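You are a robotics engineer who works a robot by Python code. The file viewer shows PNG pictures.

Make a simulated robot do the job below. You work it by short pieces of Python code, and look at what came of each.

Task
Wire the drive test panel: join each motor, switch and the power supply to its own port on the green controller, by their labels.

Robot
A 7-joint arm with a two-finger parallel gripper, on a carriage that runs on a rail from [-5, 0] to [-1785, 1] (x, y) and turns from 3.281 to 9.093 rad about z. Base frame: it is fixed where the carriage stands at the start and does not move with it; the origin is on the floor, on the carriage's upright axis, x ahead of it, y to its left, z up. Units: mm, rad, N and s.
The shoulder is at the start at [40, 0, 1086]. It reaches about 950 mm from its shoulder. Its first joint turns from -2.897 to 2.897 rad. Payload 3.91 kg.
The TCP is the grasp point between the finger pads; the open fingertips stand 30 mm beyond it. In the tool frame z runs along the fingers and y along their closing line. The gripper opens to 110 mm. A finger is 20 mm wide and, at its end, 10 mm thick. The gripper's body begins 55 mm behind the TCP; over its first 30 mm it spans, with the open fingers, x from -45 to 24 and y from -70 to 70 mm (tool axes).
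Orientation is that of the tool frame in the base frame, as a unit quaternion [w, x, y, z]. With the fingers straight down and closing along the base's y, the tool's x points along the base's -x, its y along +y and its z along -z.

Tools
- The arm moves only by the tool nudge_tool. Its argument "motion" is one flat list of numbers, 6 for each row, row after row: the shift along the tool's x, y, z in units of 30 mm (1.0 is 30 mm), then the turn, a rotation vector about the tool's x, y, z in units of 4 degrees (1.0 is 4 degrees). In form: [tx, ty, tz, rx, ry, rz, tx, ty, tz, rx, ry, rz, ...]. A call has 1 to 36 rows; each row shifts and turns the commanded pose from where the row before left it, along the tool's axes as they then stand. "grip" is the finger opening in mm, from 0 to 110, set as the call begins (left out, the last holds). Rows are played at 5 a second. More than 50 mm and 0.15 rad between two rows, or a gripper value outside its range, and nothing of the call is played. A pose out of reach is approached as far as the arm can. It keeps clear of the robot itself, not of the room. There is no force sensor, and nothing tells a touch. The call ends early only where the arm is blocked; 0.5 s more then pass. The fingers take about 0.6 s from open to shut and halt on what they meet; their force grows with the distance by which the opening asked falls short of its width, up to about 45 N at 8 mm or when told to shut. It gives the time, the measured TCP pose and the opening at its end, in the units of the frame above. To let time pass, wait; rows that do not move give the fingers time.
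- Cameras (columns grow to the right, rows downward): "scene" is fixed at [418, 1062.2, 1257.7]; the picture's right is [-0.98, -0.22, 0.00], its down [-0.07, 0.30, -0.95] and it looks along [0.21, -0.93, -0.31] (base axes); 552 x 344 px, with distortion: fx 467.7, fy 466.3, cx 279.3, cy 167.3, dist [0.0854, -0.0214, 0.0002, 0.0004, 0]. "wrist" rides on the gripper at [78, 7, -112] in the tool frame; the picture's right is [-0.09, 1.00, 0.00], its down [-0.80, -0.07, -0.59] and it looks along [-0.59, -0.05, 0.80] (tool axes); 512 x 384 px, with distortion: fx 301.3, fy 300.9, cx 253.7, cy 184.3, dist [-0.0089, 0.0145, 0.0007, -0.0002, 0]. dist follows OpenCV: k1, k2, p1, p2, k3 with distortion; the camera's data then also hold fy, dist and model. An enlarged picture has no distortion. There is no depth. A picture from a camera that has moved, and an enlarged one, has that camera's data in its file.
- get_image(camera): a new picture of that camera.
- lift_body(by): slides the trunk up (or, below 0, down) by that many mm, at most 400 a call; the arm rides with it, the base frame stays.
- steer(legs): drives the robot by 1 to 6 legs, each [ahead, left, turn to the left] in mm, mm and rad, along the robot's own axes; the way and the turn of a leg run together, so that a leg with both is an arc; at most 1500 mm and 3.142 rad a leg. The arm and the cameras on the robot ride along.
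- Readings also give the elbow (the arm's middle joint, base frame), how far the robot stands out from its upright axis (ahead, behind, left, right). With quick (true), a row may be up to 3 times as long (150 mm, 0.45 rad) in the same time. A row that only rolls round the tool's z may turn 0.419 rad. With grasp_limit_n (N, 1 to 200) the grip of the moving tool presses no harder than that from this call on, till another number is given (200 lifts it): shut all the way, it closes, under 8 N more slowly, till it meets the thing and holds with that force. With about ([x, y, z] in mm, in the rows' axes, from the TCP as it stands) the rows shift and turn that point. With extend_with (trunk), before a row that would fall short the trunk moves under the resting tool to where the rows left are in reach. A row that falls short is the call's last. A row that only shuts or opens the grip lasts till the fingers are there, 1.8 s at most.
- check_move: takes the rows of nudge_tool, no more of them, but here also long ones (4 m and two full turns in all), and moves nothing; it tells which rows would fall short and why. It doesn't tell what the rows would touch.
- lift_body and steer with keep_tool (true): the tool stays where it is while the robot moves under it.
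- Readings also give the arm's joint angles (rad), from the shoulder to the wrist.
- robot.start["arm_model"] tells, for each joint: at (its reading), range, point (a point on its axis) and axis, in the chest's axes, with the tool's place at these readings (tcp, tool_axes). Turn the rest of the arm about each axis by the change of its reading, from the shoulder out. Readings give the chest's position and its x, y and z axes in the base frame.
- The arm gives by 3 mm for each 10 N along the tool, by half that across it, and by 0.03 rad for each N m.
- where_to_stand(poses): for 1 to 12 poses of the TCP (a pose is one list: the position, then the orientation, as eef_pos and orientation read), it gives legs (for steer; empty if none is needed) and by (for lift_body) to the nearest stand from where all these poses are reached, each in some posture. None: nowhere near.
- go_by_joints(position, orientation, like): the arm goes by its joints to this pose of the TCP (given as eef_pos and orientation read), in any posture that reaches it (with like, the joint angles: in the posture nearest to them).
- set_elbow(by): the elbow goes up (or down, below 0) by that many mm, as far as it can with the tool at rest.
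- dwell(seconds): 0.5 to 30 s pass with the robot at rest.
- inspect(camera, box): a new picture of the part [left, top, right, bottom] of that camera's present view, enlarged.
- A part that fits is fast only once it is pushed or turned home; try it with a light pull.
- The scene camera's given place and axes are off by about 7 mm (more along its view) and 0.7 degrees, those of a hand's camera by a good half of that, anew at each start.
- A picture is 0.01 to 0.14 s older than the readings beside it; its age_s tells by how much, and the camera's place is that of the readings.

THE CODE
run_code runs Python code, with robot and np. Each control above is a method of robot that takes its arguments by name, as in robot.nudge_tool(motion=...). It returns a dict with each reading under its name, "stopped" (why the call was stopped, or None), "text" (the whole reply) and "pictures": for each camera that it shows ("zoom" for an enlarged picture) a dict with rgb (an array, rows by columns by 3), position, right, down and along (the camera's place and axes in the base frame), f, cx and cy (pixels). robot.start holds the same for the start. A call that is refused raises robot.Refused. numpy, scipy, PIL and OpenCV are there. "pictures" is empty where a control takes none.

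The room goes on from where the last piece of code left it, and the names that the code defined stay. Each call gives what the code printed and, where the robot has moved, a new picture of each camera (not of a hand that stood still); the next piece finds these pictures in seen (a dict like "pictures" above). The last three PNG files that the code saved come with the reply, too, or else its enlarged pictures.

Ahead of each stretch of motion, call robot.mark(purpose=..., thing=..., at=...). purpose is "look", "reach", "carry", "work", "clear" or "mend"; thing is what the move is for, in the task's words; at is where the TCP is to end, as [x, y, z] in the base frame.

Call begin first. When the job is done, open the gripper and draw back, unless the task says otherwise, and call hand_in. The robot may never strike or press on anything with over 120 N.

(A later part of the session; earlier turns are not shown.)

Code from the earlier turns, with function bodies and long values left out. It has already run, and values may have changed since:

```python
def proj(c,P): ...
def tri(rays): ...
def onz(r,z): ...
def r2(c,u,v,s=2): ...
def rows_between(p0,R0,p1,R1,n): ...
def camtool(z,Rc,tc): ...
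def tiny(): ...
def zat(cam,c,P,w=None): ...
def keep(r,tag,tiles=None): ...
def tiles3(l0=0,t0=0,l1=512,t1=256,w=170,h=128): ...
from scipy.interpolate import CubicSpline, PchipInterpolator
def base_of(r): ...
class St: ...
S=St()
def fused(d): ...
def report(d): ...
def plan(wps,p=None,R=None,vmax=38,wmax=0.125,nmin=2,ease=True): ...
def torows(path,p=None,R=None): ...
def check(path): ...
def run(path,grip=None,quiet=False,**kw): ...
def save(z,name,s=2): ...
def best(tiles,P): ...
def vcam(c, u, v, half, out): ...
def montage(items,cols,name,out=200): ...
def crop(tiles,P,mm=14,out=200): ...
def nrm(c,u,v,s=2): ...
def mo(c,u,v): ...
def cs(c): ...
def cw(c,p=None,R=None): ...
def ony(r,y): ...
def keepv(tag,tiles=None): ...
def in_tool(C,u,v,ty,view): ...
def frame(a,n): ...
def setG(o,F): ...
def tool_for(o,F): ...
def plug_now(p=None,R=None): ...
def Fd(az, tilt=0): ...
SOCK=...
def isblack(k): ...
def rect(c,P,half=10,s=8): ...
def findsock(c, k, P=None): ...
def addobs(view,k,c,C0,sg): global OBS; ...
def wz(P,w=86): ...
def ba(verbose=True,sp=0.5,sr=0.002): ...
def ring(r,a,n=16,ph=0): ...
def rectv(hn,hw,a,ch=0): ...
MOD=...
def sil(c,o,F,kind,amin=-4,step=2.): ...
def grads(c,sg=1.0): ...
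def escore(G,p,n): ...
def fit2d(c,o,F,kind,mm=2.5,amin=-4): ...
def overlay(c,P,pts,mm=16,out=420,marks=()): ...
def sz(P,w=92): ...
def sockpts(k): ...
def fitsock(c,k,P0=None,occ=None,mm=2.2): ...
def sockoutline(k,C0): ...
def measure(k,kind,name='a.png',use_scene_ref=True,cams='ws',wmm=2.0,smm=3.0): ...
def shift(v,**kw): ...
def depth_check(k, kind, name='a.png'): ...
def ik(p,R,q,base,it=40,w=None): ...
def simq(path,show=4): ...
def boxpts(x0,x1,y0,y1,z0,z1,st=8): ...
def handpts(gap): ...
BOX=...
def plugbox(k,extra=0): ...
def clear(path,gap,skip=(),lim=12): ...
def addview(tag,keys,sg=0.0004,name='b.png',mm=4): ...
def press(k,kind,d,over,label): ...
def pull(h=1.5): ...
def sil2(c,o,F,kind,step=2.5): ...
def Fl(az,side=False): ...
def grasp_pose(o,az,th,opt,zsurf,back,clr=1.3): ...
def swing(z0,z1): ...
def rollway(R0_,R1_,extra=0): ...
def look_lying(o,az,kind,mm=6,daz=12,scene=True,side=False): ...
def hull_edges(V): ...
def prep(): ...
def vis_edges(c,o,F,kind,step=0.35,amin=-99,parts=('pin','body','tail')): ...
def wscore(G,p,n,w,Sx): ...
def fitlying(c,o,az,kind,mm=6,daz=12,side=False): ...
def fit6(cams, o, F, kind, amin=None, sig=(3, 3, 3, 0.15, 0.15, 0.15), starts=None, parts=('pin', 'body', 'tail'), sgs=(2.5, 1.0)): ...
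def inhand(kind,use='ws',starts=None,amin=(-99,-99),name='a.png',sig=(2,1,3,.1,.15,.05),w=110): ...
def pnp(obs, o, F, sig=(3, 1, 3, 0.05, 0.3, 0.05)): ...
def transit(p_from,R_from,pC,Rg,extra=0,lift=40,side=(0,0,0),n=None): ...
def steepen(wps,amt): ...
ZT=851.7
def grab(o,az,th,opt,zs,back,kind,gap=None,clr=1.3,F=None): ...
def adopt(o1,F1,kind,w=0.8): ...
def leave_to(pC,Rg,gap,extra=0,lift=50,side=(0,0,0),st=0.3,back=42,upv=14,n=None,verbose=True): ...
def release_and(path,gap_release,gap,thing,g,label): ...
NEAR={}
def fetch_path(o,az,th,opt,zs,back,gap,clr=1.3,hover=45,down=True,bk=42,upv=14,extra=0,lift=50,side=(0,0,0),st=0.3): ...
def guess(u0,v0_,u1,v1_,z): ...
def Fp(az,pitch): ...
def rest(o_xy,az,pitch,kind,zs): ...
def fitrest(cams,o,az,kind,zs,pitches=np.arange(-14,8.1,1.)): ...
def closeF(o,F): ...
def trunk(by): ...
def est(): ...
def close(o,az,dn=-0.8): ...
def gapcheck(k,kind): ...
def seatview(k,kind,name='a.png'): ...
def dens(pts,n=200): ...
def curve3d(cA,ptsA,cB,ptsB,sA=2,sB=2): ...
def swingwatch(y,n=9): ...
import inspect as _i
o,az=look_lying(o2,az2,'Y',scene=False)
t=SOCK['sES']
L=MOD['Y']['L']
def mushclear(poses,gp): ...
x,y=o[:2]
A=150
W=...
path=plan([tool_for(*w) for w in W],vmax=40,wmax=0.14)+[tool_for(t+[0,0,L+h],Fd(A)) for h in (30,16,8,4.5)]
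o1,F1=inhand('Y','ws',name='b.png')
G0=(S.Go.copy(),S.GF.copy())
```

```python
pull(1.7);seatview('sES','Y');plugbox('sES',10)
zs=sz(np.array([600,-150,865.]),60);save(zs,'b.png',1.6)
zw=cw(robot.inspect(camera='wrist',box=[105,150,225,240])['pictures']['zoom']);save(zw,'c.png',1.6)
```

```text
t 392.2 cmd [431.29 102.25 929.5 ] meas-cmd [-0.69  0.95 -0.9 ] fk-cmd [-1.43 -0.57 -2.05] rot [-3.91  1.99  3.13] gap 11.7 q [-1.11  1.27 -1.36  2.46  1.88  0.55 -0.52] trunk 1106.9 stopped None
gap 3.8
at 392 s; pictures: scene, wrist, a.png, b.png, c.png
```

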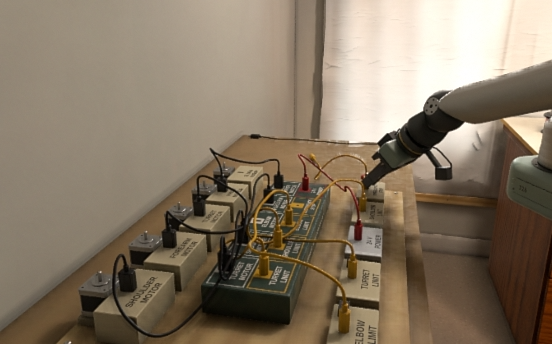

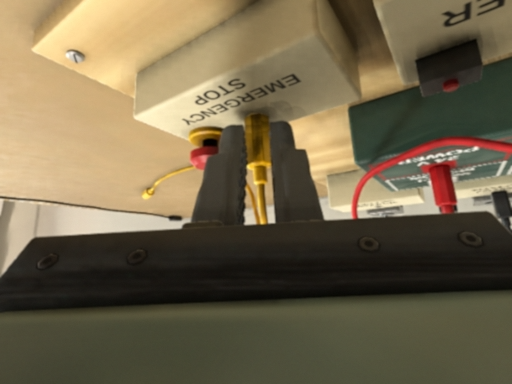

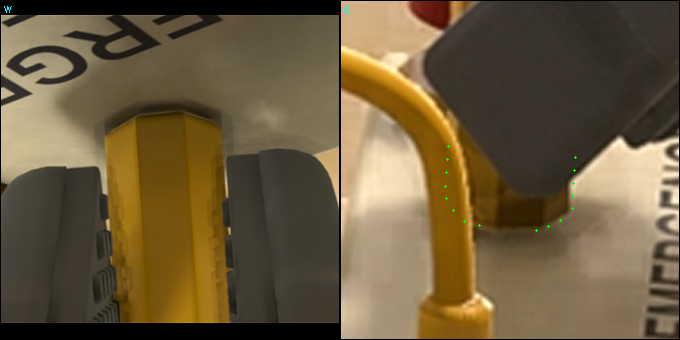

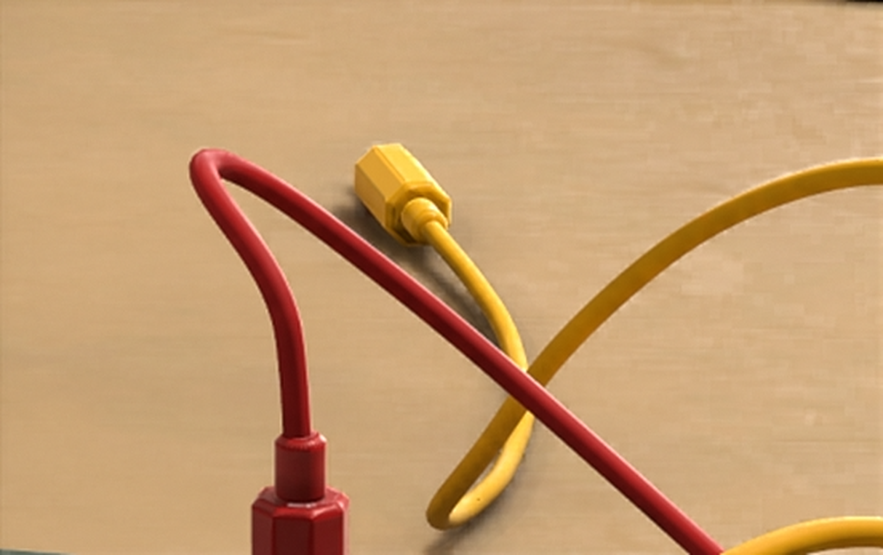

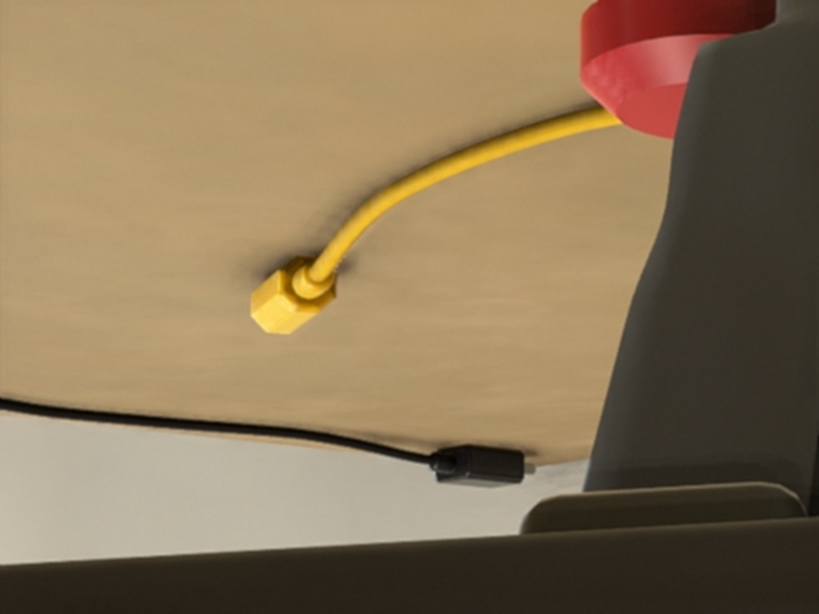

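```python
Pr=tri([r2(zs,420,214,1.6),r2(zw,312,281,1.6)]);Pf=tri([r2(zs,383,172,1.6),r2(zw,275,309,1.6)]);print(Pr,Pf)
for c,a,b in ((zs,(420,214),(383,172)),(zw,(312,281),(275,309))):
    A_=onz(r2(c,*a,1.6),858.3);B_=onz(r2(c,*b,1.6),858.3);print(A_,B_,np.degrees(np.arctan2(*(B_-A_)[[1,0]])),np.linalg.norm(B_-A_))
print(MOD['Y']['body'].min(0),MOD['Y']['body'].max(0))
print([onz(r2(zs,u,v,1.6),854).round().tolist() for u,v in [(470,275),(505,330),(522,400),(510,465),(460,515)]])
```

```text
(array([ 612.74, -211.57,  857.63]), [np.float64(0.22226237718165182), np.float64(0.22226237718194541)]) (array([ 624.77, -240.82,  857.22]), [np.float64(0.32816645733712324), np.float64(0.32816645733723393)])
[ 612.51 -210.18  858.3 ] [ 624.08 -236.22  858.3 ] -66.03633947252678 28.494702552439975
[ 610.39 -208.38  858.3 ] [ 622.6  -237.99  858.3 ] -67.58856416285688 32.038142447535584
[ -6.56  -6.56 -27.8 ] [6.56 6.56 0.  ]
[[599.0, -187.0, 854.0], [588.0, -155.0, 854.0], [579.0, -116.0, 854.0], [576.0, -80.0, 854.0], [580.0, -53.0, 854.0]]
at 392 s; pictures: none, as the robot has not moved
```

```python
o2=np.array([624.,-237.3,858.3]);az2=293.3
g,Rg,path=fetch_path(o2,az2,40,'A',ZT,12,28,clr=1.2,hover=50,down=False,bk=45,upv=25,lift=70,st=0.2)
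for p,R in path: print(p.round(),R[:,2].round(2))
print(mushclear(path,28),mushclear([(S.p,S.R)],18),mushclear(path[:1],24))
```

```text
23 every row is in reach {('finger', 'table'): (1.7, 23), ('finger', 'mush'): (12.1, 0), ('finger', 'plugsES'): (4.9, 0)}
[423. 107. 946.] [ 0.56 -0.32 -0.77]
[409. 115. 978.] [ 0.56 -0.32 -0.77]
[ 412.  108. 1005.] [ 0.54 -0.32 -0.78]
[ 423.   90. 1015.] [ 0.52 -0.33 -0.79]
[ 434.   73. 1021.] [ 0.49 -0.34 -0.8 ]
[ 445.   55. 1025.] [ 0.47 -0.35 -0.81]
[ 456.   39. 1028.] [ 0.45 -0.36 -0.82]
[ 466.   23. 1029.] [ 0.43 -0.38 -0.82]
[ 475.    9. 1030.] [ 0.41 -0.39 -0.82]
[ 484.   -5. 1029.] [ 0.4  -0.41 -0.82]
[ 493.  -21. 1028.] [ 0.39 -0.42 -0.82]
[ 504.  -37. 1025.] [ 0.38 -0.44 -0.82]
[ 515.  -54. 1022.] [ 0.37 -0.46 -0.81]
[ 526.  -72. 1017.] [ 0.36 -0.47 -0.81]
[ 537.  -90. 1012.] [ 0.35 -0.49 -0.8 ]
[ 548. -107. 1007.] [ 0.33 -0.52 -0.79]
[ 559. -124.  999.] [ 0.32 -0.55 -0.77]
[ 569. -140.  989.] [ 0.31 -0.58 -0.75]
[ 579. -155.  977.] [ 0.3  -0.61 -0.73]
[ 589. -171.  964.] [ 0.3  -0.64 -0.71]
[ 598. -187.  949.] [ 0.3  -0.67 -0.68]
[ 606. -199.  936.] [ 0.3  -0.69 -0.65]
[ 610. -205.  930.] [ 0.3  -0.7  -0.64]
15.758671133827415 4.438965856394471 16.257085341264887
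at 392 s; pictures: scene, wrist
```

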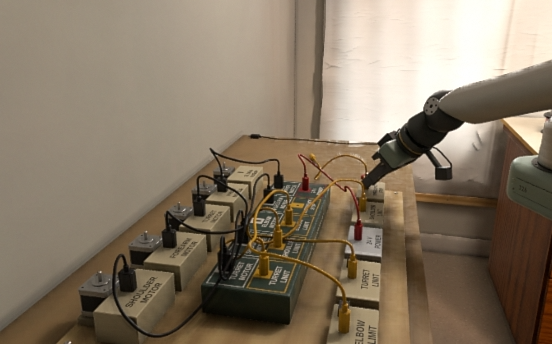

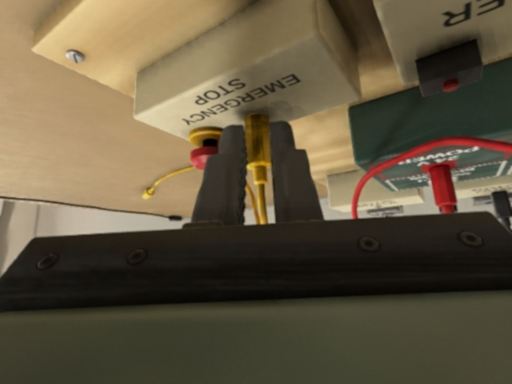

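```python
simq(path+[(g,Rg)],3)
G0=(S.Go.copy(),S.GF.copy())
S.Go=Rg.T@(o2-g);S.GF=Rg.T@Fl(az2)
t=SOCK['cES'];x,y=o2[:2]
for A in (245,150):
    W=[((x,y,900),Fd(az2,87)),((x-10,y+35,1000),Fd(az2-3,58)),((600,-70,1075),Fd(az2+(A-az2)*.25,24)),((580,150,1070),Fd(az2+(A-az2)*.85,3)),(t+[0,0,L+70],Fd(A)),(t,Fd(A))]
    p2=plan([tool_for(*w) for w in W],p=g,R=Rg,vmax=38,wmax=0.13)
    print(A);simq(path+[(g,Rg)]+p2,8)
S.Go,S.GF=G0
```

```text
0 [-1.16  1.21 -1.4   2.47  1.78  0.52 -0.46] elbow [  42.  378. 1236.] 0.000
3 [-1.19  1.05 -1.59  2.45  1.36  0.54 -0.49] elbow [  35.  349. 1298.] 0.000
6 [-0.98  0.95 -1.57  2.36  1.21  0.54 -0.91] elbow [ 101.  323. 1328.] 0.000
9 [-0.8   0.89 -1.49  2.26  1.07  0.5  -1.27] elbow [ 152.  296. 1342.] 0.000
12 [-0.59  0.85 -1.36  2.17  0.95  0.42 -1.63] elbow [ 203.  258. 1352.] 0.000
15 [-0.37  0.87 -1.22  2.05  0.81  0.36 -1.93] elbow [ 255.  224. 1342.] 0.000
18 [-0.21  0.98 -1.12  1.93  0.66  0.29 -2.16] elbow [ 305.  204. 1304.] 0.000
21 [-0.09  1.13 -1.06  1.81  0.54  0.2  -2.32] elbow [ 346.  186. 1251.] 0.000
23 [-0.05  1.25 -0.99  1.77  0.55  0.13 -2.31] elbow [ 365.  182. 1208.] 0.000
245
0 [-1.16  1.21 -1.4   2.47  1.78  0.52 -0.46] elbow [  42.  378. 1236.] 0.000
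8 [-0.86  0.91 -1.52  2.29  1.11  0.52 -1.15] elbow [ 136.  305. 1338.] 0.000
16 [-0.31  0.9  -1.18  2.01  0.76  0.34 -2.01] elbow [ 272.  216. 1332.] 0.000
24 [-0.04  1.19 -1.    1.77  0.53  0.16 -2.34] elbow [ 361.  176. 1228.] 0.000
32 [ 0.31  0.73 -0.79  1.33  0.56  1.35 -2.48] elbow [ 309.   44. 1372.] 0.000
40 [-0.05  0.47 -0.66  1.81  1.12  1.06 -1.89] elbow [ 216.  102. 1433.] 0.000
46 [-0.06  0.7  -0.46  1.94  1.6   0.8  -2.23] elbow [ 274.  150. 1374.] 0.000
150
0 [-1.16  1.21 -1.4   2.47  1.78  0.52 -0.46] elbow [  42.  378. 1236.] 0.000
8 [-0.86  0.91 -1.52  2.29  1.11  0.52 -1.15] elbow [ 136.  305. 1338.] 0.000
16 [-0.31  0.9  -1.18  2.01  0.76  0.34 -2.01] elbow [ 272.  216. 1332.] 0.000
24 [-0.04  1.2  -1.    1.77  0.53  0.16 -2.34] elbow [ 361.  177. 1227.] 0.000
32 [ 0.29  0.74 -0.83  1.38  0.57  1.26 -2.39] elbow [ 311.   50. 1369.] 0.000
40 [ 0.01  0.51 -0.89  1.74  0.96  1.09 -1.62] elbow [ 230.   89. 1427.] 0.000
48 [-0.91  0.65 -1.37  2.01  0.91  0.47 -0.28] elbow [ 111.  245. 1405.] 0.000
55 [-1.    1.28 -1.3   1.84  1.04  0.58  0.45] elbow [  97.  382. 1207.] 0.000
at 392 s; pictures: none, as the robot has not moved
```

```python
robot.mark(purpose='clear',thing='yellow plug in the EMERGENCY STOP socket',at=list(path[2][0]))
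run([(S.p,S.R)],grip=18,quiet=True)
robot.mark(purpose='reach',thing='other plug of the EMERGENCY STOP cable',at=list(g))
run(path,grip=26)
o,az=look_lying(o2,az2,'Y',mm=8,daz=12,scene=False)
save(sz(np.array([452,80,905.]),45),'b.png',1.4)
```

```text
t 397.8 cmd [ 610.16 -205.17  929.84] meas-cmd [-0.26  0.47 -0.14] fk-cmd [-1.89  0.91  0.08] rot [ 4.07 -2.69  0.43] gap 25.8 q [-0.08  1.16 -1.05  1.8   0.55  0.19 -2.37] trunk 1106.9 stopped None
wrist [ 625.29 -239.74  858.3 ] 293.55
at 398 s; pictures: scene, wrist, a.png, b.png
```

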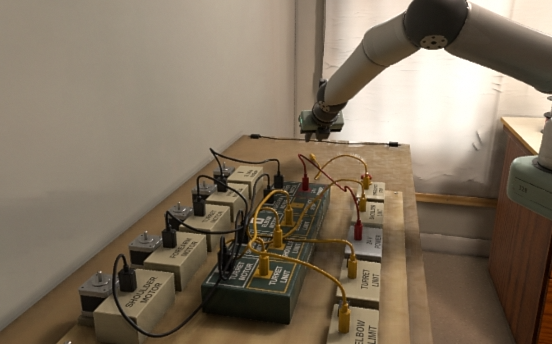

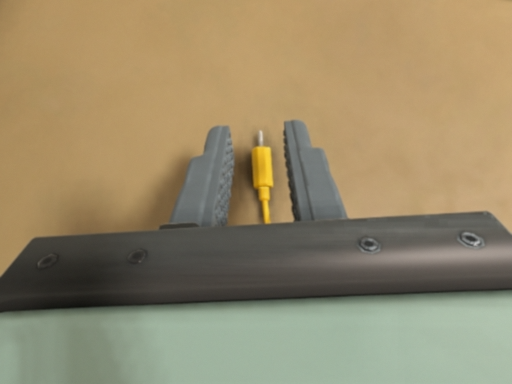

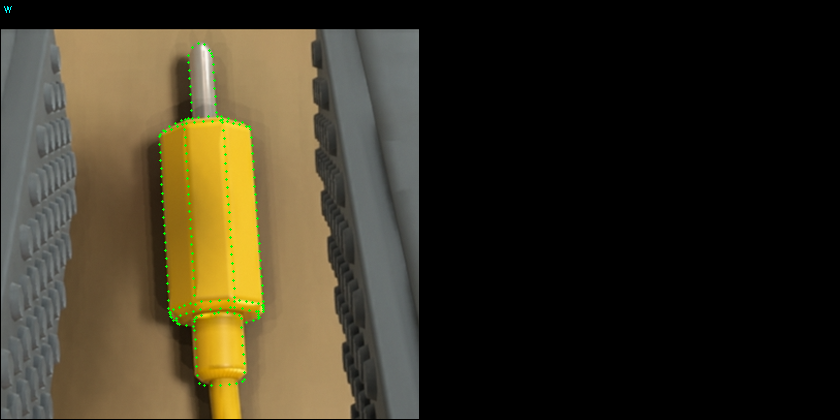

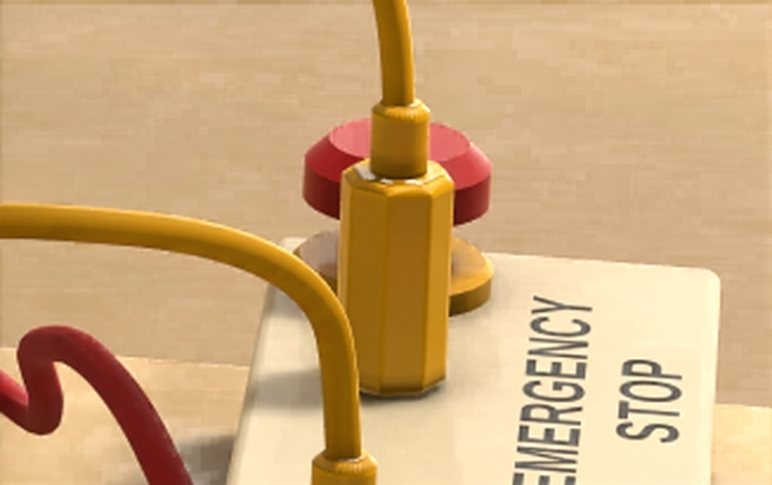

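```python
from scipy.optimize import minimize as _mz
def boxsd(X,b):
    lo=np.array(b[0::2],float);hi=np.array(b[1::2],float);c=(lo+hi)/2;h=(hi-lo)/2
    q=np.abs(X-c)-h;sg=np.sign(X-c);out=np.maximum(q,0);n_=np.linalg.norm(out,axis=1)
    ins=n_==0;G=sg*out/np.maximum(n_,1e-9)[:,None]
    if ins.any():
        k=q[ins].argmax(1);E_=np.eye(3)[k];G[ins]=E_*sg[ins]
    return np.where(ins,q.max(1),n_),G
HB=[(-10,10,6,20,-55,30),(-10,10,-20,-6,-55,30),(-45,24,-70,70,-150,-55),(50,100,-15,25,-135,-95)]
class Rod:
    def __init__(s,X,A,B,Lc,Lg,gj=0.7,tw=0):
        s.X=X.copy();s.N=len(X)-1;s.l=Lc/s.N;s.Lg=Lg;s.gj=gj;s.set(A,B);s.off=0;s.off=tw-s.hol(s.X);s.tw=tw
    def set(s,A,B): s.A=A;s.B=B   # (o,F) of both plugs
    def ends(s):
        a=s.A[0]-37*s.A[1][:,2];b=s.B[0]-37*s.B[1][:,2];return a,-s.A[1][:,2],b,s.B[1][:,2]
    def hol(s,X):
        a,ta,b,tb=s.ends();T=np.diff(X,axis=0);T=np.r_[[ta],T/np.linalg.norm(T,axis=1)[:,None],[tb]];u=s.A[1][:,0]
        for t0,t1 in zip(T[:-1],T[1:]): u=u-(u@t1)/(1+t0@t1)*(t0+t1)
        v=s.B[1][:,0];return np.arctan2(np.cross(u,v)@tb,u@v)+s.off
    def E(s,y,hand,boxes):
        a,ta,b,tb=s.ends();X=np.r_[[a],y.reshape(-1,3),[b]];l=s.l
        e=np.diff(X,axis=0);n=np.linalg.norm(e,axis=1);t=e/n[:,None];T=np.r_[[ta],t,[tb]]
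        c=np.clip((T[:-1]*T[1:]).sum(1),-0.999,1);ph=np.arccos(c);kk=np.ones(len(c))/l;kk[[0,-1]]*=2
        En=0.5*(kk*ph**2).sum();dc=-kk*np.where(ph>1e-4,ph/np.maximum(np.sin(ph),1e-6),1)
        gt=dc[:-1,None]*T[:-2]+dc[1:,None]*T[2:];ge=(gt-(gt*t).sum(1)[:,None]*t)/n[:,None]
        ks=2e-2;En+=0.5*ks*((n-l)**2).sum();ge+=ks*(n-l)[:,None]*t
        tw=s.hol(X);tw=s.tw+(tw-s.tw+np.pi)%(2*np.pi)-np.pi;kt=s.gj/(l*s.N);En+=0.5*kt*tw**2
        kb=2*np.cross(T[:-1],T[1:])/(1+c)[:,None];ge+=kt*tw*0.5*(kb[:-1]+kb[1:])/n[:,None]
        G=np.zeros_like(X);G[1:]+=ge;G[:-1]-=ge
        w=l/s.Lg**3;En+=w*X[:,2].sum();G[:,2]+=w
        kc=5e-4
        for bx in boxes:
            d_,g_=boxsd(X,bx);p_=np.minimum(d_-3,0);En+=0.5*kc*(p_**2).sum();G+=kc*p_[:,None]*g_
        if hand is not None:
            Y=(X-hand[0])@hand[1]
            for bx in HB:
                d_,g_=boxsd(Y,bx);p_=np.minimum(d_-4,0);En+=0.5*kc*(p_**2).sum();G+=kc*(p_[:,None]*g_)@hand[1].T
        return En*1e3,G[1:-1].ravel()*1e3
    def relax(s,hand=None,boxes=(),it=250):
        r_=_mz(s.E,s.X[1:-1].ravel(),args=(hand,boxes),jac=True,method='L-BFGS-B',options=dict(maxiter=it,maxcor=30,ftol=1e-12))
        a,ta,b,tb=s.ends();s.X=np.r_[[a],r_.x.reshape(-1,3),[b]];tw=s.hol(s.X);s.tw+=(tw-s.tw+np.pi)%(2*np.pi)-np.pi;return s.X
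def initcurve(P,N=22):
    P=np.array(P,float);s_=np.r_[0,np.cumsum(np.linalg.norm(np.diff(P,axis=0),axis=1))];Q=PchipInterpolator(s_,P)(np.linspace(0,s_[-1],300))
    s2=np.r_[0,np.cumsum(np.linalg.norm(np.diff(Q,axis=0),axis=1))];return np.array([np.interp(np.linspace(0,s2[-1],N+1),s2,Q[:,k]) for k in range(3)]).T,s2[-1]
print(list(BOX.keys()));print(BOX['table'])
zs=sz(np.array([850,-418,860.]),50);save(zs,'a.png',1.4)
zs4=sz(np.array([540,-50,900.]),110);save(zs4,'b.png',1.6)
X0,Lc=initcurve([(450.7,91.5,928.5),(455,87,955),(490,55,972),(545,0,915),(580,-50,860),(577,-90,854),(588,-155,854),(610,-205,858)]);print(Lc)
rod=Rod(X0,(SOCK['sES'],Fd(150)),(o,Fl(az)),Lc,60,tw=0.5)
y=rod.X[1:-1].ravel();e0,g0=rod.E(y,None,[]);dy=np.random.randn(len(y))*1e-4;print((rod.E(y+dy,None,[])[0]-rod.E(y-dy,None,[])[0])/2,g0@dy)
```

```text
['table', 'board', 'ctrl', 'wall', 'mS', 'motmS', 'shaftmS', 'mF', 'motmF', 'shaftmF', 'mT', 'motmT', 'shaftmT', 'mW', 'motmW', 'shaftmW', 'mE', 'motmE', 'shaftmE', 'sEL', 'swsEL', 'sTL', 'swsTL', 'sP', 'sSL', 'swsSL', 'sES', 'mush', 'plugmS', 'plugcS', 'plugcTL', 'plugsTL', 'plugcF', 'bossmS', 'bossmF', 'bossmT', 'bossmW', 'bossmE', 'plugmF', 'plugcEL', 'plugsEL', 'plugcT', 'plugmT', 'plugcP', 'plugsP', 'plugsSL', 'plugcSL', 'plugcW', 'plugmW', 'plugsES']
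(338, 905, -452, 800, 0, 851.2)
423.25263622518094
0.000391270115073894 0.00039127012565913304
at 398 s; pictures: a.png, b.png
```

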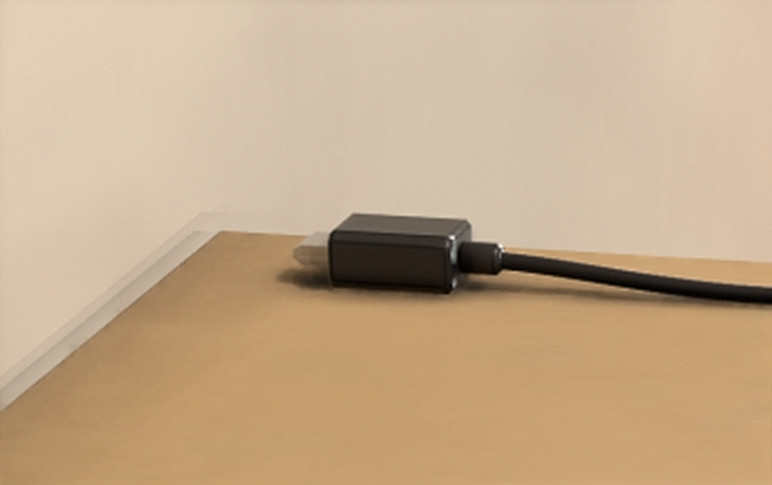

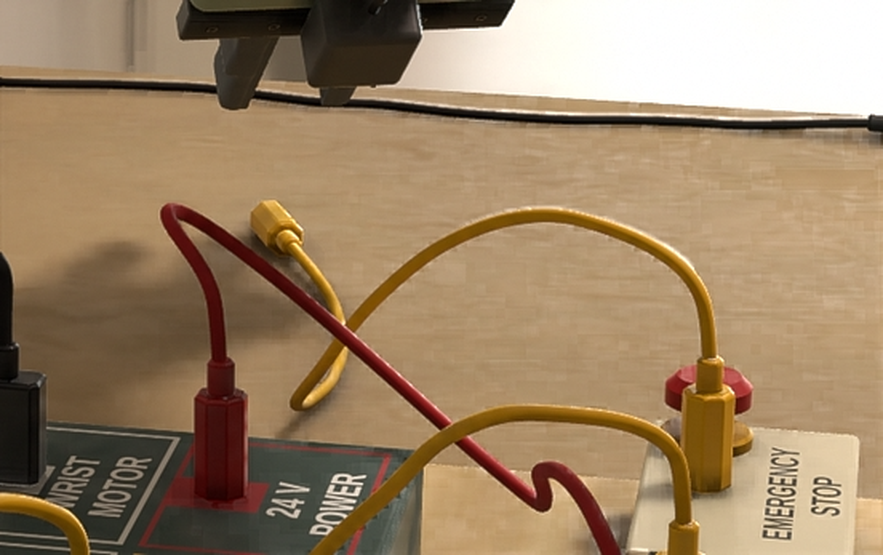

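```python
from PIL import Image,ImageDraw
def drawrod(c,Xs,name,s=1.6):
    im=Image.fromarray(np.array(c['rgb'],np.uint8));im=im.resize((int(im.width*s),int(im.height*s)));dr=ImageDraw.Draw(im)
    for X,col in zip(Xs,['lime','cyan','magenta','white','orange','blue']):
        dr.line([tuple(p) for p in proj(c,X)*s],fill=col,width=2)
    im.save(name)
BX=[BOX[k] for k in BOX if k!='wall' and not k.startswith('boss')]
def near(X,m=60):
    lo=X.min(0)-m;hi=X.max(0)+m;return [b for b in BX if all(np.array(b[0::2])<hi) and all(np.array(b[1::2])>lo)]
print(onz(r2(zs,330,262,1.4),858.3),onz(r2(zs,500,258,1.4),858.3))
Xs=[]
for Lg,tw in ((60,0),(80,0),(80,-1.5),(80,1.5)):
    rod=Rod(X0,(SOCK['sES'],Fd(150)),(o,Fl(az)),410,Lg,tw=tw);rod.relax(None,near(X0),600);Xs.append(rod.X);print(Lg,tw,rod.tw,rod.X[:,2].max())
drawrod(zs4,Xs,'a.png')
```

```text
[ 857.83 -402.75  858.3 ] [ 822.72 -414.39  858.3 ]
60 0 0.4363916535875254 952.1355900143524
80 0 0.18787610377694586 963.1676357678862
80 -1.5 -1.1667816330301735 961.2530377173872
80 1.5 1.43252638953326 965.6817575609775
at 398 s; pictures: a.png
```

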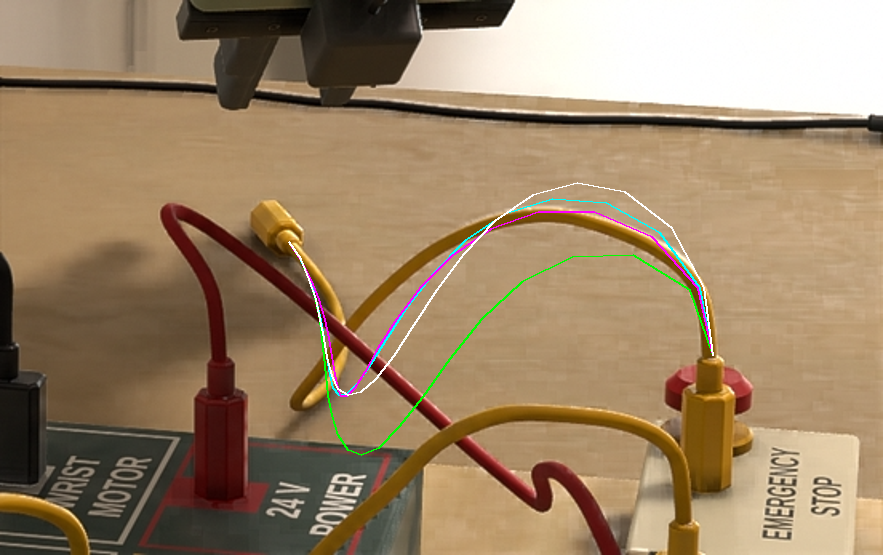

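```python
import time
g,Rg=grasp_pose(o,az,40,'A',ZT,12,1.2)
G0=(S.Go.copy(),S.GF.copy());S.Go=Rg.T@(o-g);S.GF=Rg.T@Fl(az)
t=SOCK['cES'];x,y=o[:2];res={}
def carryW(A):
    return [((x,y,900),Fd(az,87)),((x-10,y+35,1000),Fd(az-3,58)),((600,-70,1075),Fd(az+(A-az)*.25,24)),((580,150,1070),Fd(az+(A-az)*.85,3)),(t+[0,0,L+70],Fd(A))]
t0=time.time()
for A in (245,200,150):
    p2=plan([tool_for(*w) for w in carryW(A)],p=g,R=Rg,vmax=38,wmax=0.13)+[tool_for(t+[0,0,h],Fd(A)) for h in (55,35,18,0)]
    rod=Rod(Xs[1],(SOCK['sES'],Fd(150)),(o,Fl(az)),410,78,tw=0)
    for p,R in p2:
        B=plug_now(p,R);dB=(B[0]-37*B[1][:,2])-rod.X[-1];rod.X=rod.X+np.linspace(0,1,rod.N+1)[:,None]**2*dB;rod.B=B
        rod.relax((p,R),near(rod.X,25),90)
    res[A]=rod.X;Q,_=initcurve(rod.X,120);m=Q[:,2]<935
    print(A,'tw',round(np.degrees(rod.tw)),'near',np.hypot(*(Q[m][:,:2]-t[:2]).T).min().round(),time.time()-t0);print(rod.X[::2].round().astype(int).tolist())
drawrod(sz(np.array([560,200,930.]),150),list(res.values()),'a.png')
```

```text
245 tw 11 near 91.0 8.540226936340332
[[451, 92, 929], [465, 81, 960], [497, 66, 969], [532, 62, 957], [554, 77, 932], [555, 108, 913], [541, 142, 914], [526, 170, 933], [519, 193, 961], [530, 220, 983], [557, 244, 977], [571, 251, 944]]
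200 tw -296 near 199.0 18.14638614654541
[[451, 92, 929], [466, 104, 959], [497, 122, 964], [531, 134, 953], [566, 138, 942], [603, 143, 939], [635, 157, 950], [651, 182, 971], [642, 212, 991], [615, 236, 995], [585, 249, 978], [571, 251, 944]]
150 tw -254 near 115.0 29.191292762756348
[[451, 92, 929], [467, 102, 959], [500, 117, 963], [534, 127, 951], [568, 134, 938], [604, 141, 933], [636, 156, 943], [651, 182, 965], [641, 210, 987], [613, 233, 994], [583, 247, 978], [571, 251, 944]]
at 398 s; pictures: a.png
```

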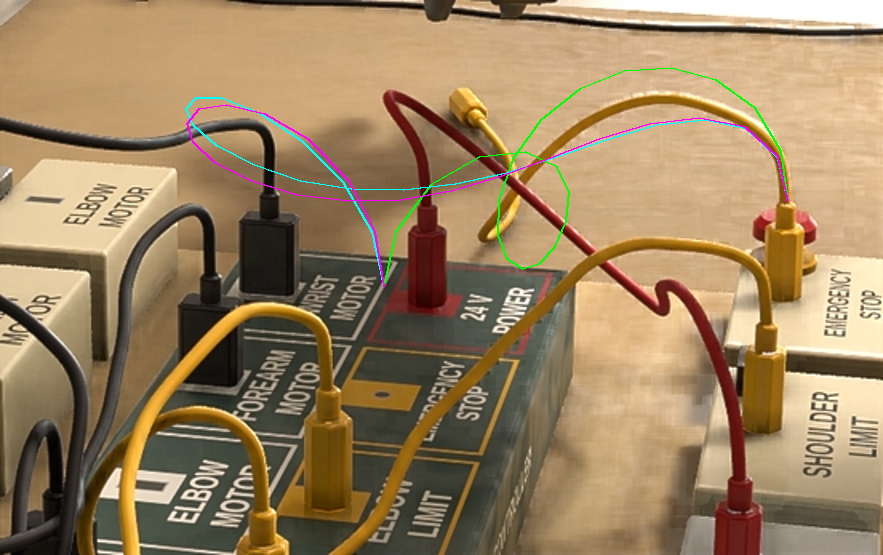

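```python
S.Go,S.GF=G0
g,Rg=grasp_pose(o,az,40,'A',ZT,12,1.2);g=g+[0.5,-0.2,0]
robot.mark(purpose='reach',thing='other plug of the EMERGENCY STOP cable',at=list(g))
run(plan([(g+[0,0,18],Rg)],vmax=20,ease=False)+[(g+[0,0,h],Rg) for h in (8,2.5,0)])
close(o,az,-0.4);print(S.r['finger_gap'],S.Go)
o1,F1=inhand('Y','w')
A=170
W=[((x,y,900),Fd(az,87)),((x-8,y+35,1000),Fd(az-3,58)),((605,-70,1075),Fd(az+(A-az)*.25,24)),((590,140,1075),Fd(az+(A-az)*.8,3)),(t+[2,-6,L+85],Fd(A+3))]
path=plan([tool_for(*w) for w in W],vmax=38,wmax=0.13)+[tool_for(t+[0,0,L+h],Fd(A)) for h in (58,34,17,8,4.5)]
print(len(path),check(path),clear(path,11.7,lim=15));simq(path,6)
```

```text
t 399.1 cmd [ 611.81 -207.87  879.84] meas-cmd [-1.71  1.27  0.76] fk-cmd [-1.96  0.12  0.77] rot [-2.64 -1.46 -5.07] gap 25.8 q [-0.04  1.24 -0.99  1.77  0.56  0.13 -2.32] trunk 1106.9 stopped None
t 399.7 cmd [ 611.81 -207.87  879.84] meas-cmd [-1.71  1.37  0.66] fk-cmd [-1.96  0.12  0.77] rot [-2.64 -1.46 -5.07] gap 11.6 q [-0.04  1.24 -0.99  1.77  0.56  0.13 -2.32] trunk 1106.9 stopped None
11.6 [ 5.43  0.15 40.61]
shift [-0.95 -0.05 -0.19] turn deg [ 0.25 -1.65  1.75]
31 every row is in reach {}
0 [-0.03  1.19 -1.    1.77  0.54  0.16 -2.35] elbow [ 362.  173. 1228.] 0.000
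6 [ 0.25  0.78 -0.86  1.44  0.5   1.05 -2.52] elbow [ 317.   61. 1360.] 0.000
12 [ 0.23  0.65 -0.81  1.45  0.81  1.37 -2.  ] elbow [ 284.   59. 1393.] 0.000
18 [-0.21  0.4  -0.91  1.92  1.07  0.77 -1.4 ] elbow [ 182.  106. 1448.] 0.000
24 [-0.94  0.74 -1.2   2.01  1.05  0.33 -0.28] elbow [ 105.  279. 1377.] 0.000
30 [-0.86  0.88 -1.    2.    1.21  0.18 -0.23] elbow [ 131.  311. 1332.] 0.000
at 400 s; pictures: scene, wrist, a.png
```

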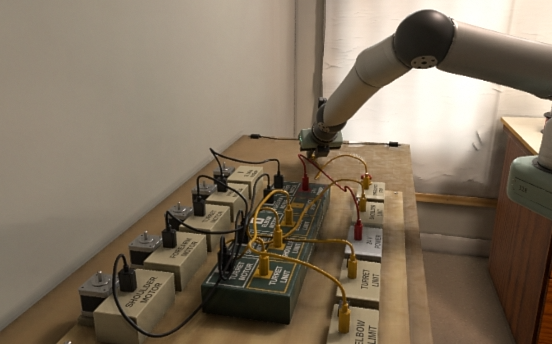

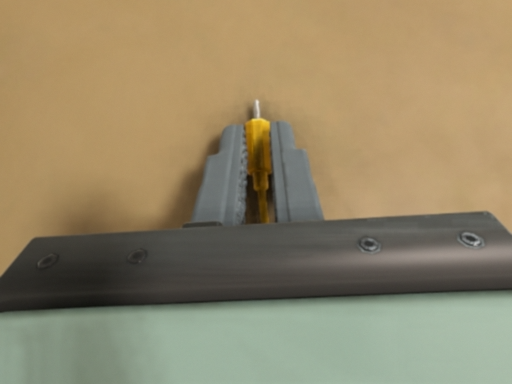

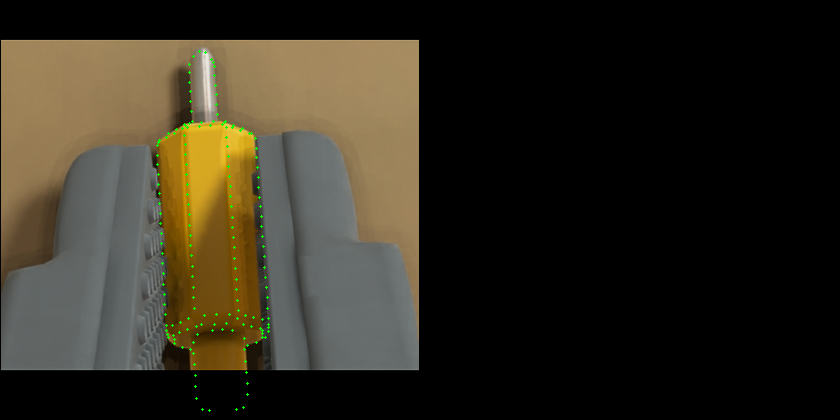

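```python
robot.mark(purpose='carry',thing='yellow plug to the EMERGENCY STOP port of the controller',at=list(path[-1][0]))
run(path)
d=measure('cES','Y',wmm=2.5,smm=4)
save(sz(np.array([560,220,935.]),130),'b.png',1.6)
```

```text
t 406.3 cmd [549.01 254.34 959.63] meas-cmd [-0.31 -0.54  1.07] fk-cmd [-0.67 -1.34  0.45] rot [-1.87 -2.33  3.48] gap 11.6 q [-0.87  0.9  -1.03  2.    1.27  0.2  -0.29] trunk 1106.9 stopped None
w plug shift mm [-0.09  0.57] socket shift mm [ 0.19 -1.97]
s plug shift mm [-1.62 -2.1 ] socket shift mm [-0.02  0.04]
tip - socket [ 1.79 -0.83  6.24] correction [ 1.79 -0.83  1.74] resid [-0.    0.04  0.03  0.06]
at 406 s; pictures: scene, wrist, a.png, b.png
```

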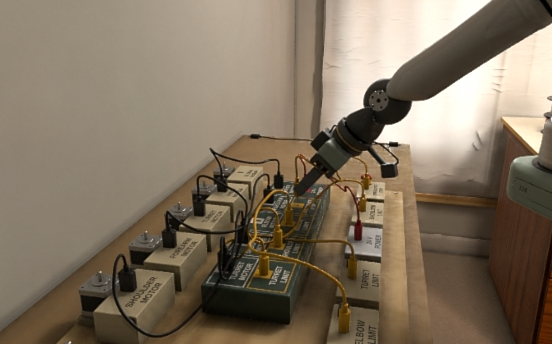

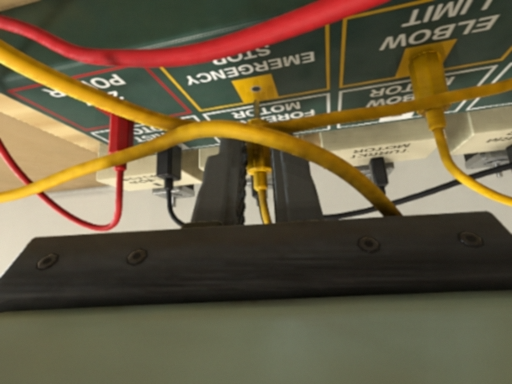

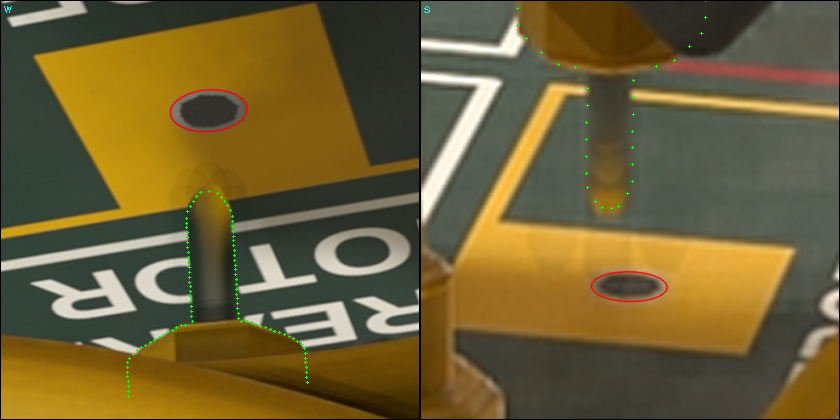

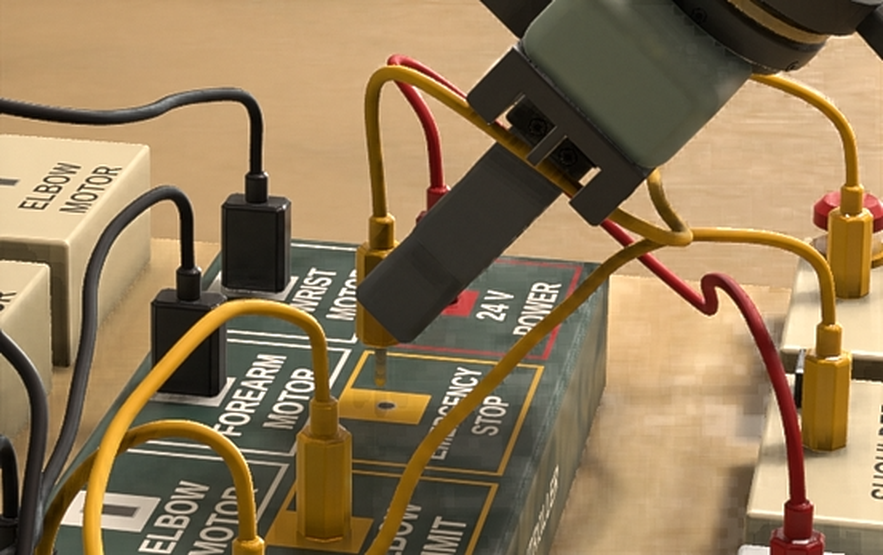

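```python
press('cES','Y',np.array([1.8,-0.8,6.1]),6.5,'yellow plug into the EMERGENCY STOP port of the controller')
seatview('cES','Y')
```

```text
t 408.4 cmd [547.21 255.14 933.73] meas-cmd [-0.81 -0.04  6.27] fk-cmd [-0.92  0.99  5.07] rot [ -0.76 -13.23  -2.16] gap 11.6 q [-0.81  0.88 -0.92  2.01  1.38  0.1  -0.4 ] trunk 1106.0 stopped None
gap 0.3
at 408 s; pictures: scene, wrist, a.png
```

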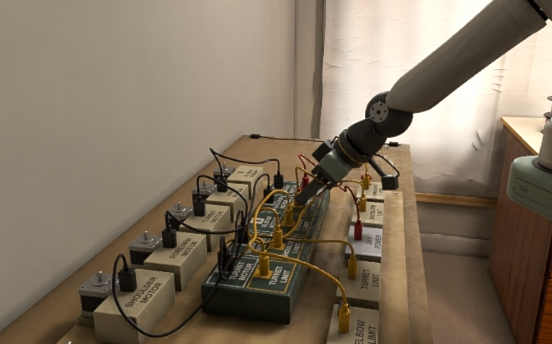

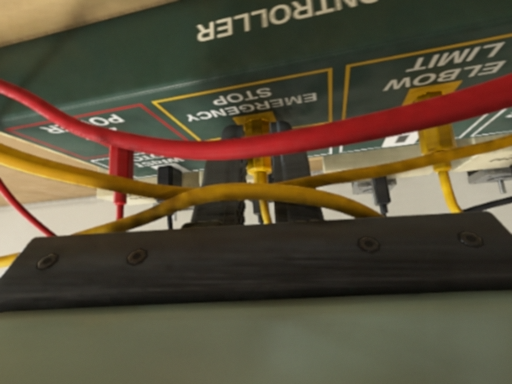

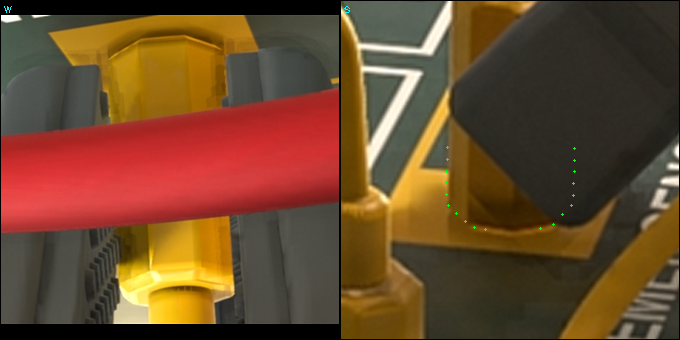

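```python
pull(1.7);print('gap',gapcheck('cES','Y'));plugbox('cES',10)
o2=NEAR['B5'][0]+[2,0,0];az2=float(NEAR['B5'][1])
g,Rg,path=fetch_path(o2,az2,40,'A',ZT,13.8,32,clr=1.2,hover=45,down=False,bk=92,upv=26,lift=45)
for p,R in path: print(p.round(),R[:,2].round(2))
simq(path,5)
save(sz(np.array([540,230,950.]),110),'b.png',1.6)
```

```text
t 408.9 cmd [547.21 255.14 941.93] meas-cmd [-0.31 -0.14 -1.63] fk-cmd [-0.2  -1.66 -2.17] rot [-0.34 -0.58 -0.32] gap 11.6 q [-0.83  0.9  -0.95  2.01  1.36  0.14 -0.37] trunk 1105.7 stopped None
gap 0.4
22 every row is in reach {('finger', 'table'): (1.7, 22), ('finger', 'plugcES'): (5.9, 0)}
[538. 259. 959.] [ 0.63 -0.11 -0.77]
[520. 263. 990.] [ 0.64 -0.11 -0.76]
[ 501.  265. 1025.] [ 0.64 -0.11 -0.76]
[ 481.  247. 1039.] [ 0.58 -0.11 -0.81]
[ 476.  208. 1039.] [ 0.49 -0.1  -0.86]
[ 473.  168. 1039.] [ 0.41 -0.09 -0.91]
[ 471.  128. 1039.] [ 0.33 -0.09 -0.94]
[ 468.   89. 1039.] [ 0.24 -0.08 -0.97]
[ 465.   49. 1040.] [ 0.15 -0.07 -0.99]
[ 461.    9. 1039.] [ 0.06 -0.07 -1.  ]
[ 457.  -30. 1035.] [-0.01 -0.06 -1.  ]
[ 453.  -69. 1028.] [-0.07 -0.06 -1.  ]
[ 448. -108. 1020.] [-0.13 -0.06 -0.99]
[ 444. -147. 1012.] [-0.18 -0.05 -0.98]
[ 440. -186. 1003.] [-0.25 -0.04 -0.97]
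[ 436. -224.  994.] [-0.33 -0.04 -0.94]
[ 432. -262.  983.] [-0.42 -0.03 -0.91]
[ 428. -300.  971.] [-0.51 -0.02 -0.86]
[ 424. -337.  957.] [-0.6  -0.01 -0.8 ]
[ 420. -374.  943.] [-0.68 -0.01 -0.73]
[ 416. -404.  931.] [-0.74 -0.   -0.67]
[ 415. -418.  925.] [-0.77 -0.   -0.64]
0 [-0.93  0.91 -1.06  2.03  1.29  0.21 -0.28] elbow [ 114.  322. 1323.] 0.000
5 [-1.06  0.72 -1.42  2.18  0.95  0.6  -0.27] elbow [  77.  271. 1389.] 0.000
10 [-0.43  0.66 -1.3   2.06  0.69  1.   -0.63] elbow [ 209.  187. 1401.] 0.000
15 [ 0.21  0.89 -1.11  1.76  0.56  1.22 -0.96] elbow [ 339.   72. 1331.] 0.000
20 [ 0.74  1.35 -1.03  1.04  0.35  1.64 -1.04] elbow [ 393. -102. 1169.] 0.000
21 [ 0.79  1.4  -1.03  0.95  0.33  1.69 -1.04] elbow [ 388. -121. 1152.] 0.000
at 409 s; pictures: scene, wrist, b.png
```

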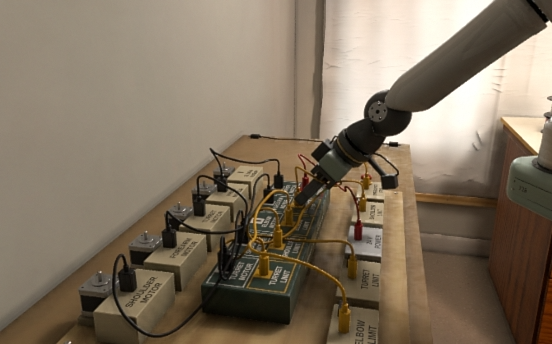

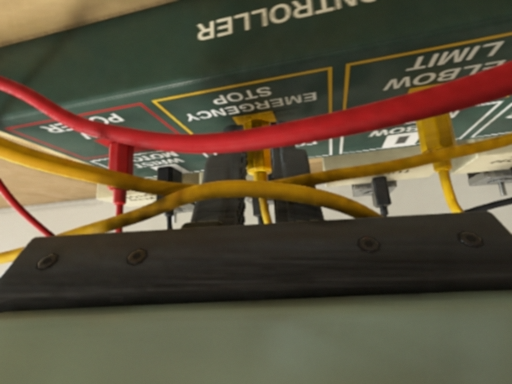

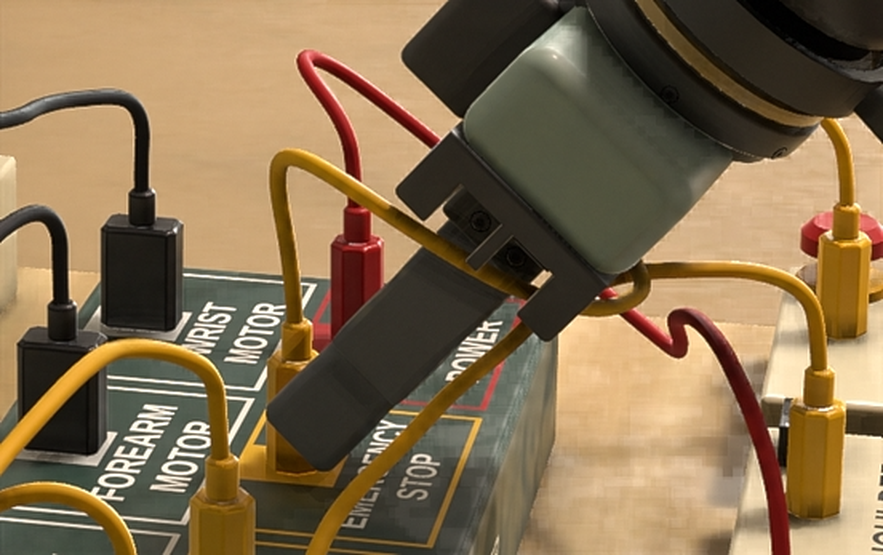

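```python
pA=S.p-92*S.R[:,2]+[0,0,26]
robot.mark(purpose='clear',thing='yellow plug in the EMERGENCY STOP port',at=list(pA))
run([(S.p,S.R)],grip=22,quiet=True)
run(plan([(pA,S.R)],vmax=28),grip=28)
save(sz(np.array([560,260,950.]),170),'b.png',1.6)
```

```text
t 411.2 cmd [ 488.97  265.41 1038.41] meas-cmd [-2.17  0.59  0.49] fk-cmd [-0.95 -1.25 -0.55] rot [-2.21 -0.42 -1.  ] gap 27.7 q [-1.22  0.9  -1.38  2.11  1.06  0.41 -0.05] trunk 1106.1 stopped None
at 411 s; pictures: scene, wrist, b.png
```

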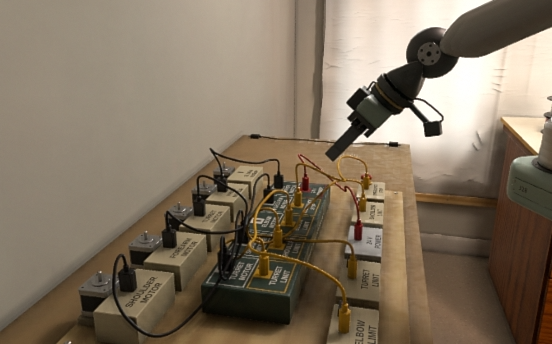

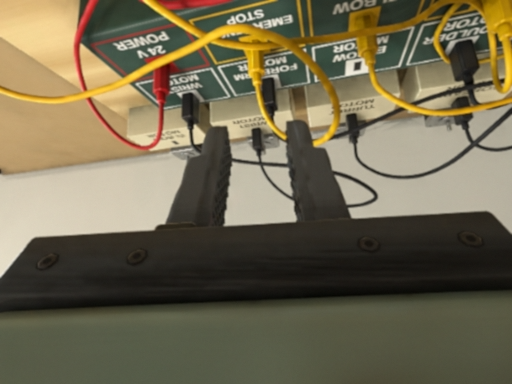

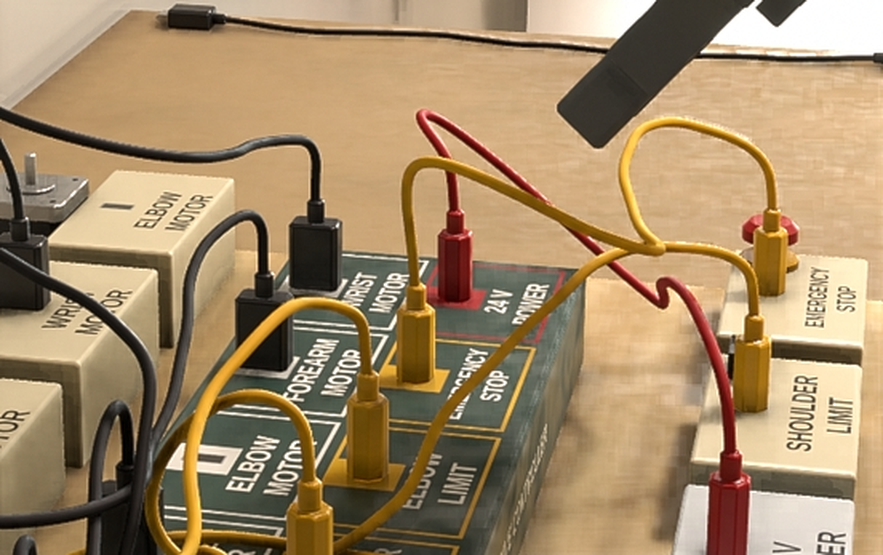

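```python
zwE=cw(robot.inspect(camera='wrist',box=[200,0,512,234])['pictures']['zoom']);zsE=sz(np.array([650,320,945.]),160)
save(zwE,'a.png',1.8);save(zsE,'b.png',1.8)
for c in (zwE,zsE): print(c['position'],proj(c,SOCK['cE'])*1.8,proj(c,SOCK['cF'])*1.8,proj(c,SOCK['cS'])*1.8)
```

```text
[ 365.38  292.95 1073.97] [[466.95 195.89]] [[204.48 244.78]] [[768.07 139.76]]
[ 418.87 1061.75 1258.6 ] [[558.17 461.69]] [[631.09 350.11]] [[470.26 596.33]]
at 411 s; pictures: a.png, b.png
```

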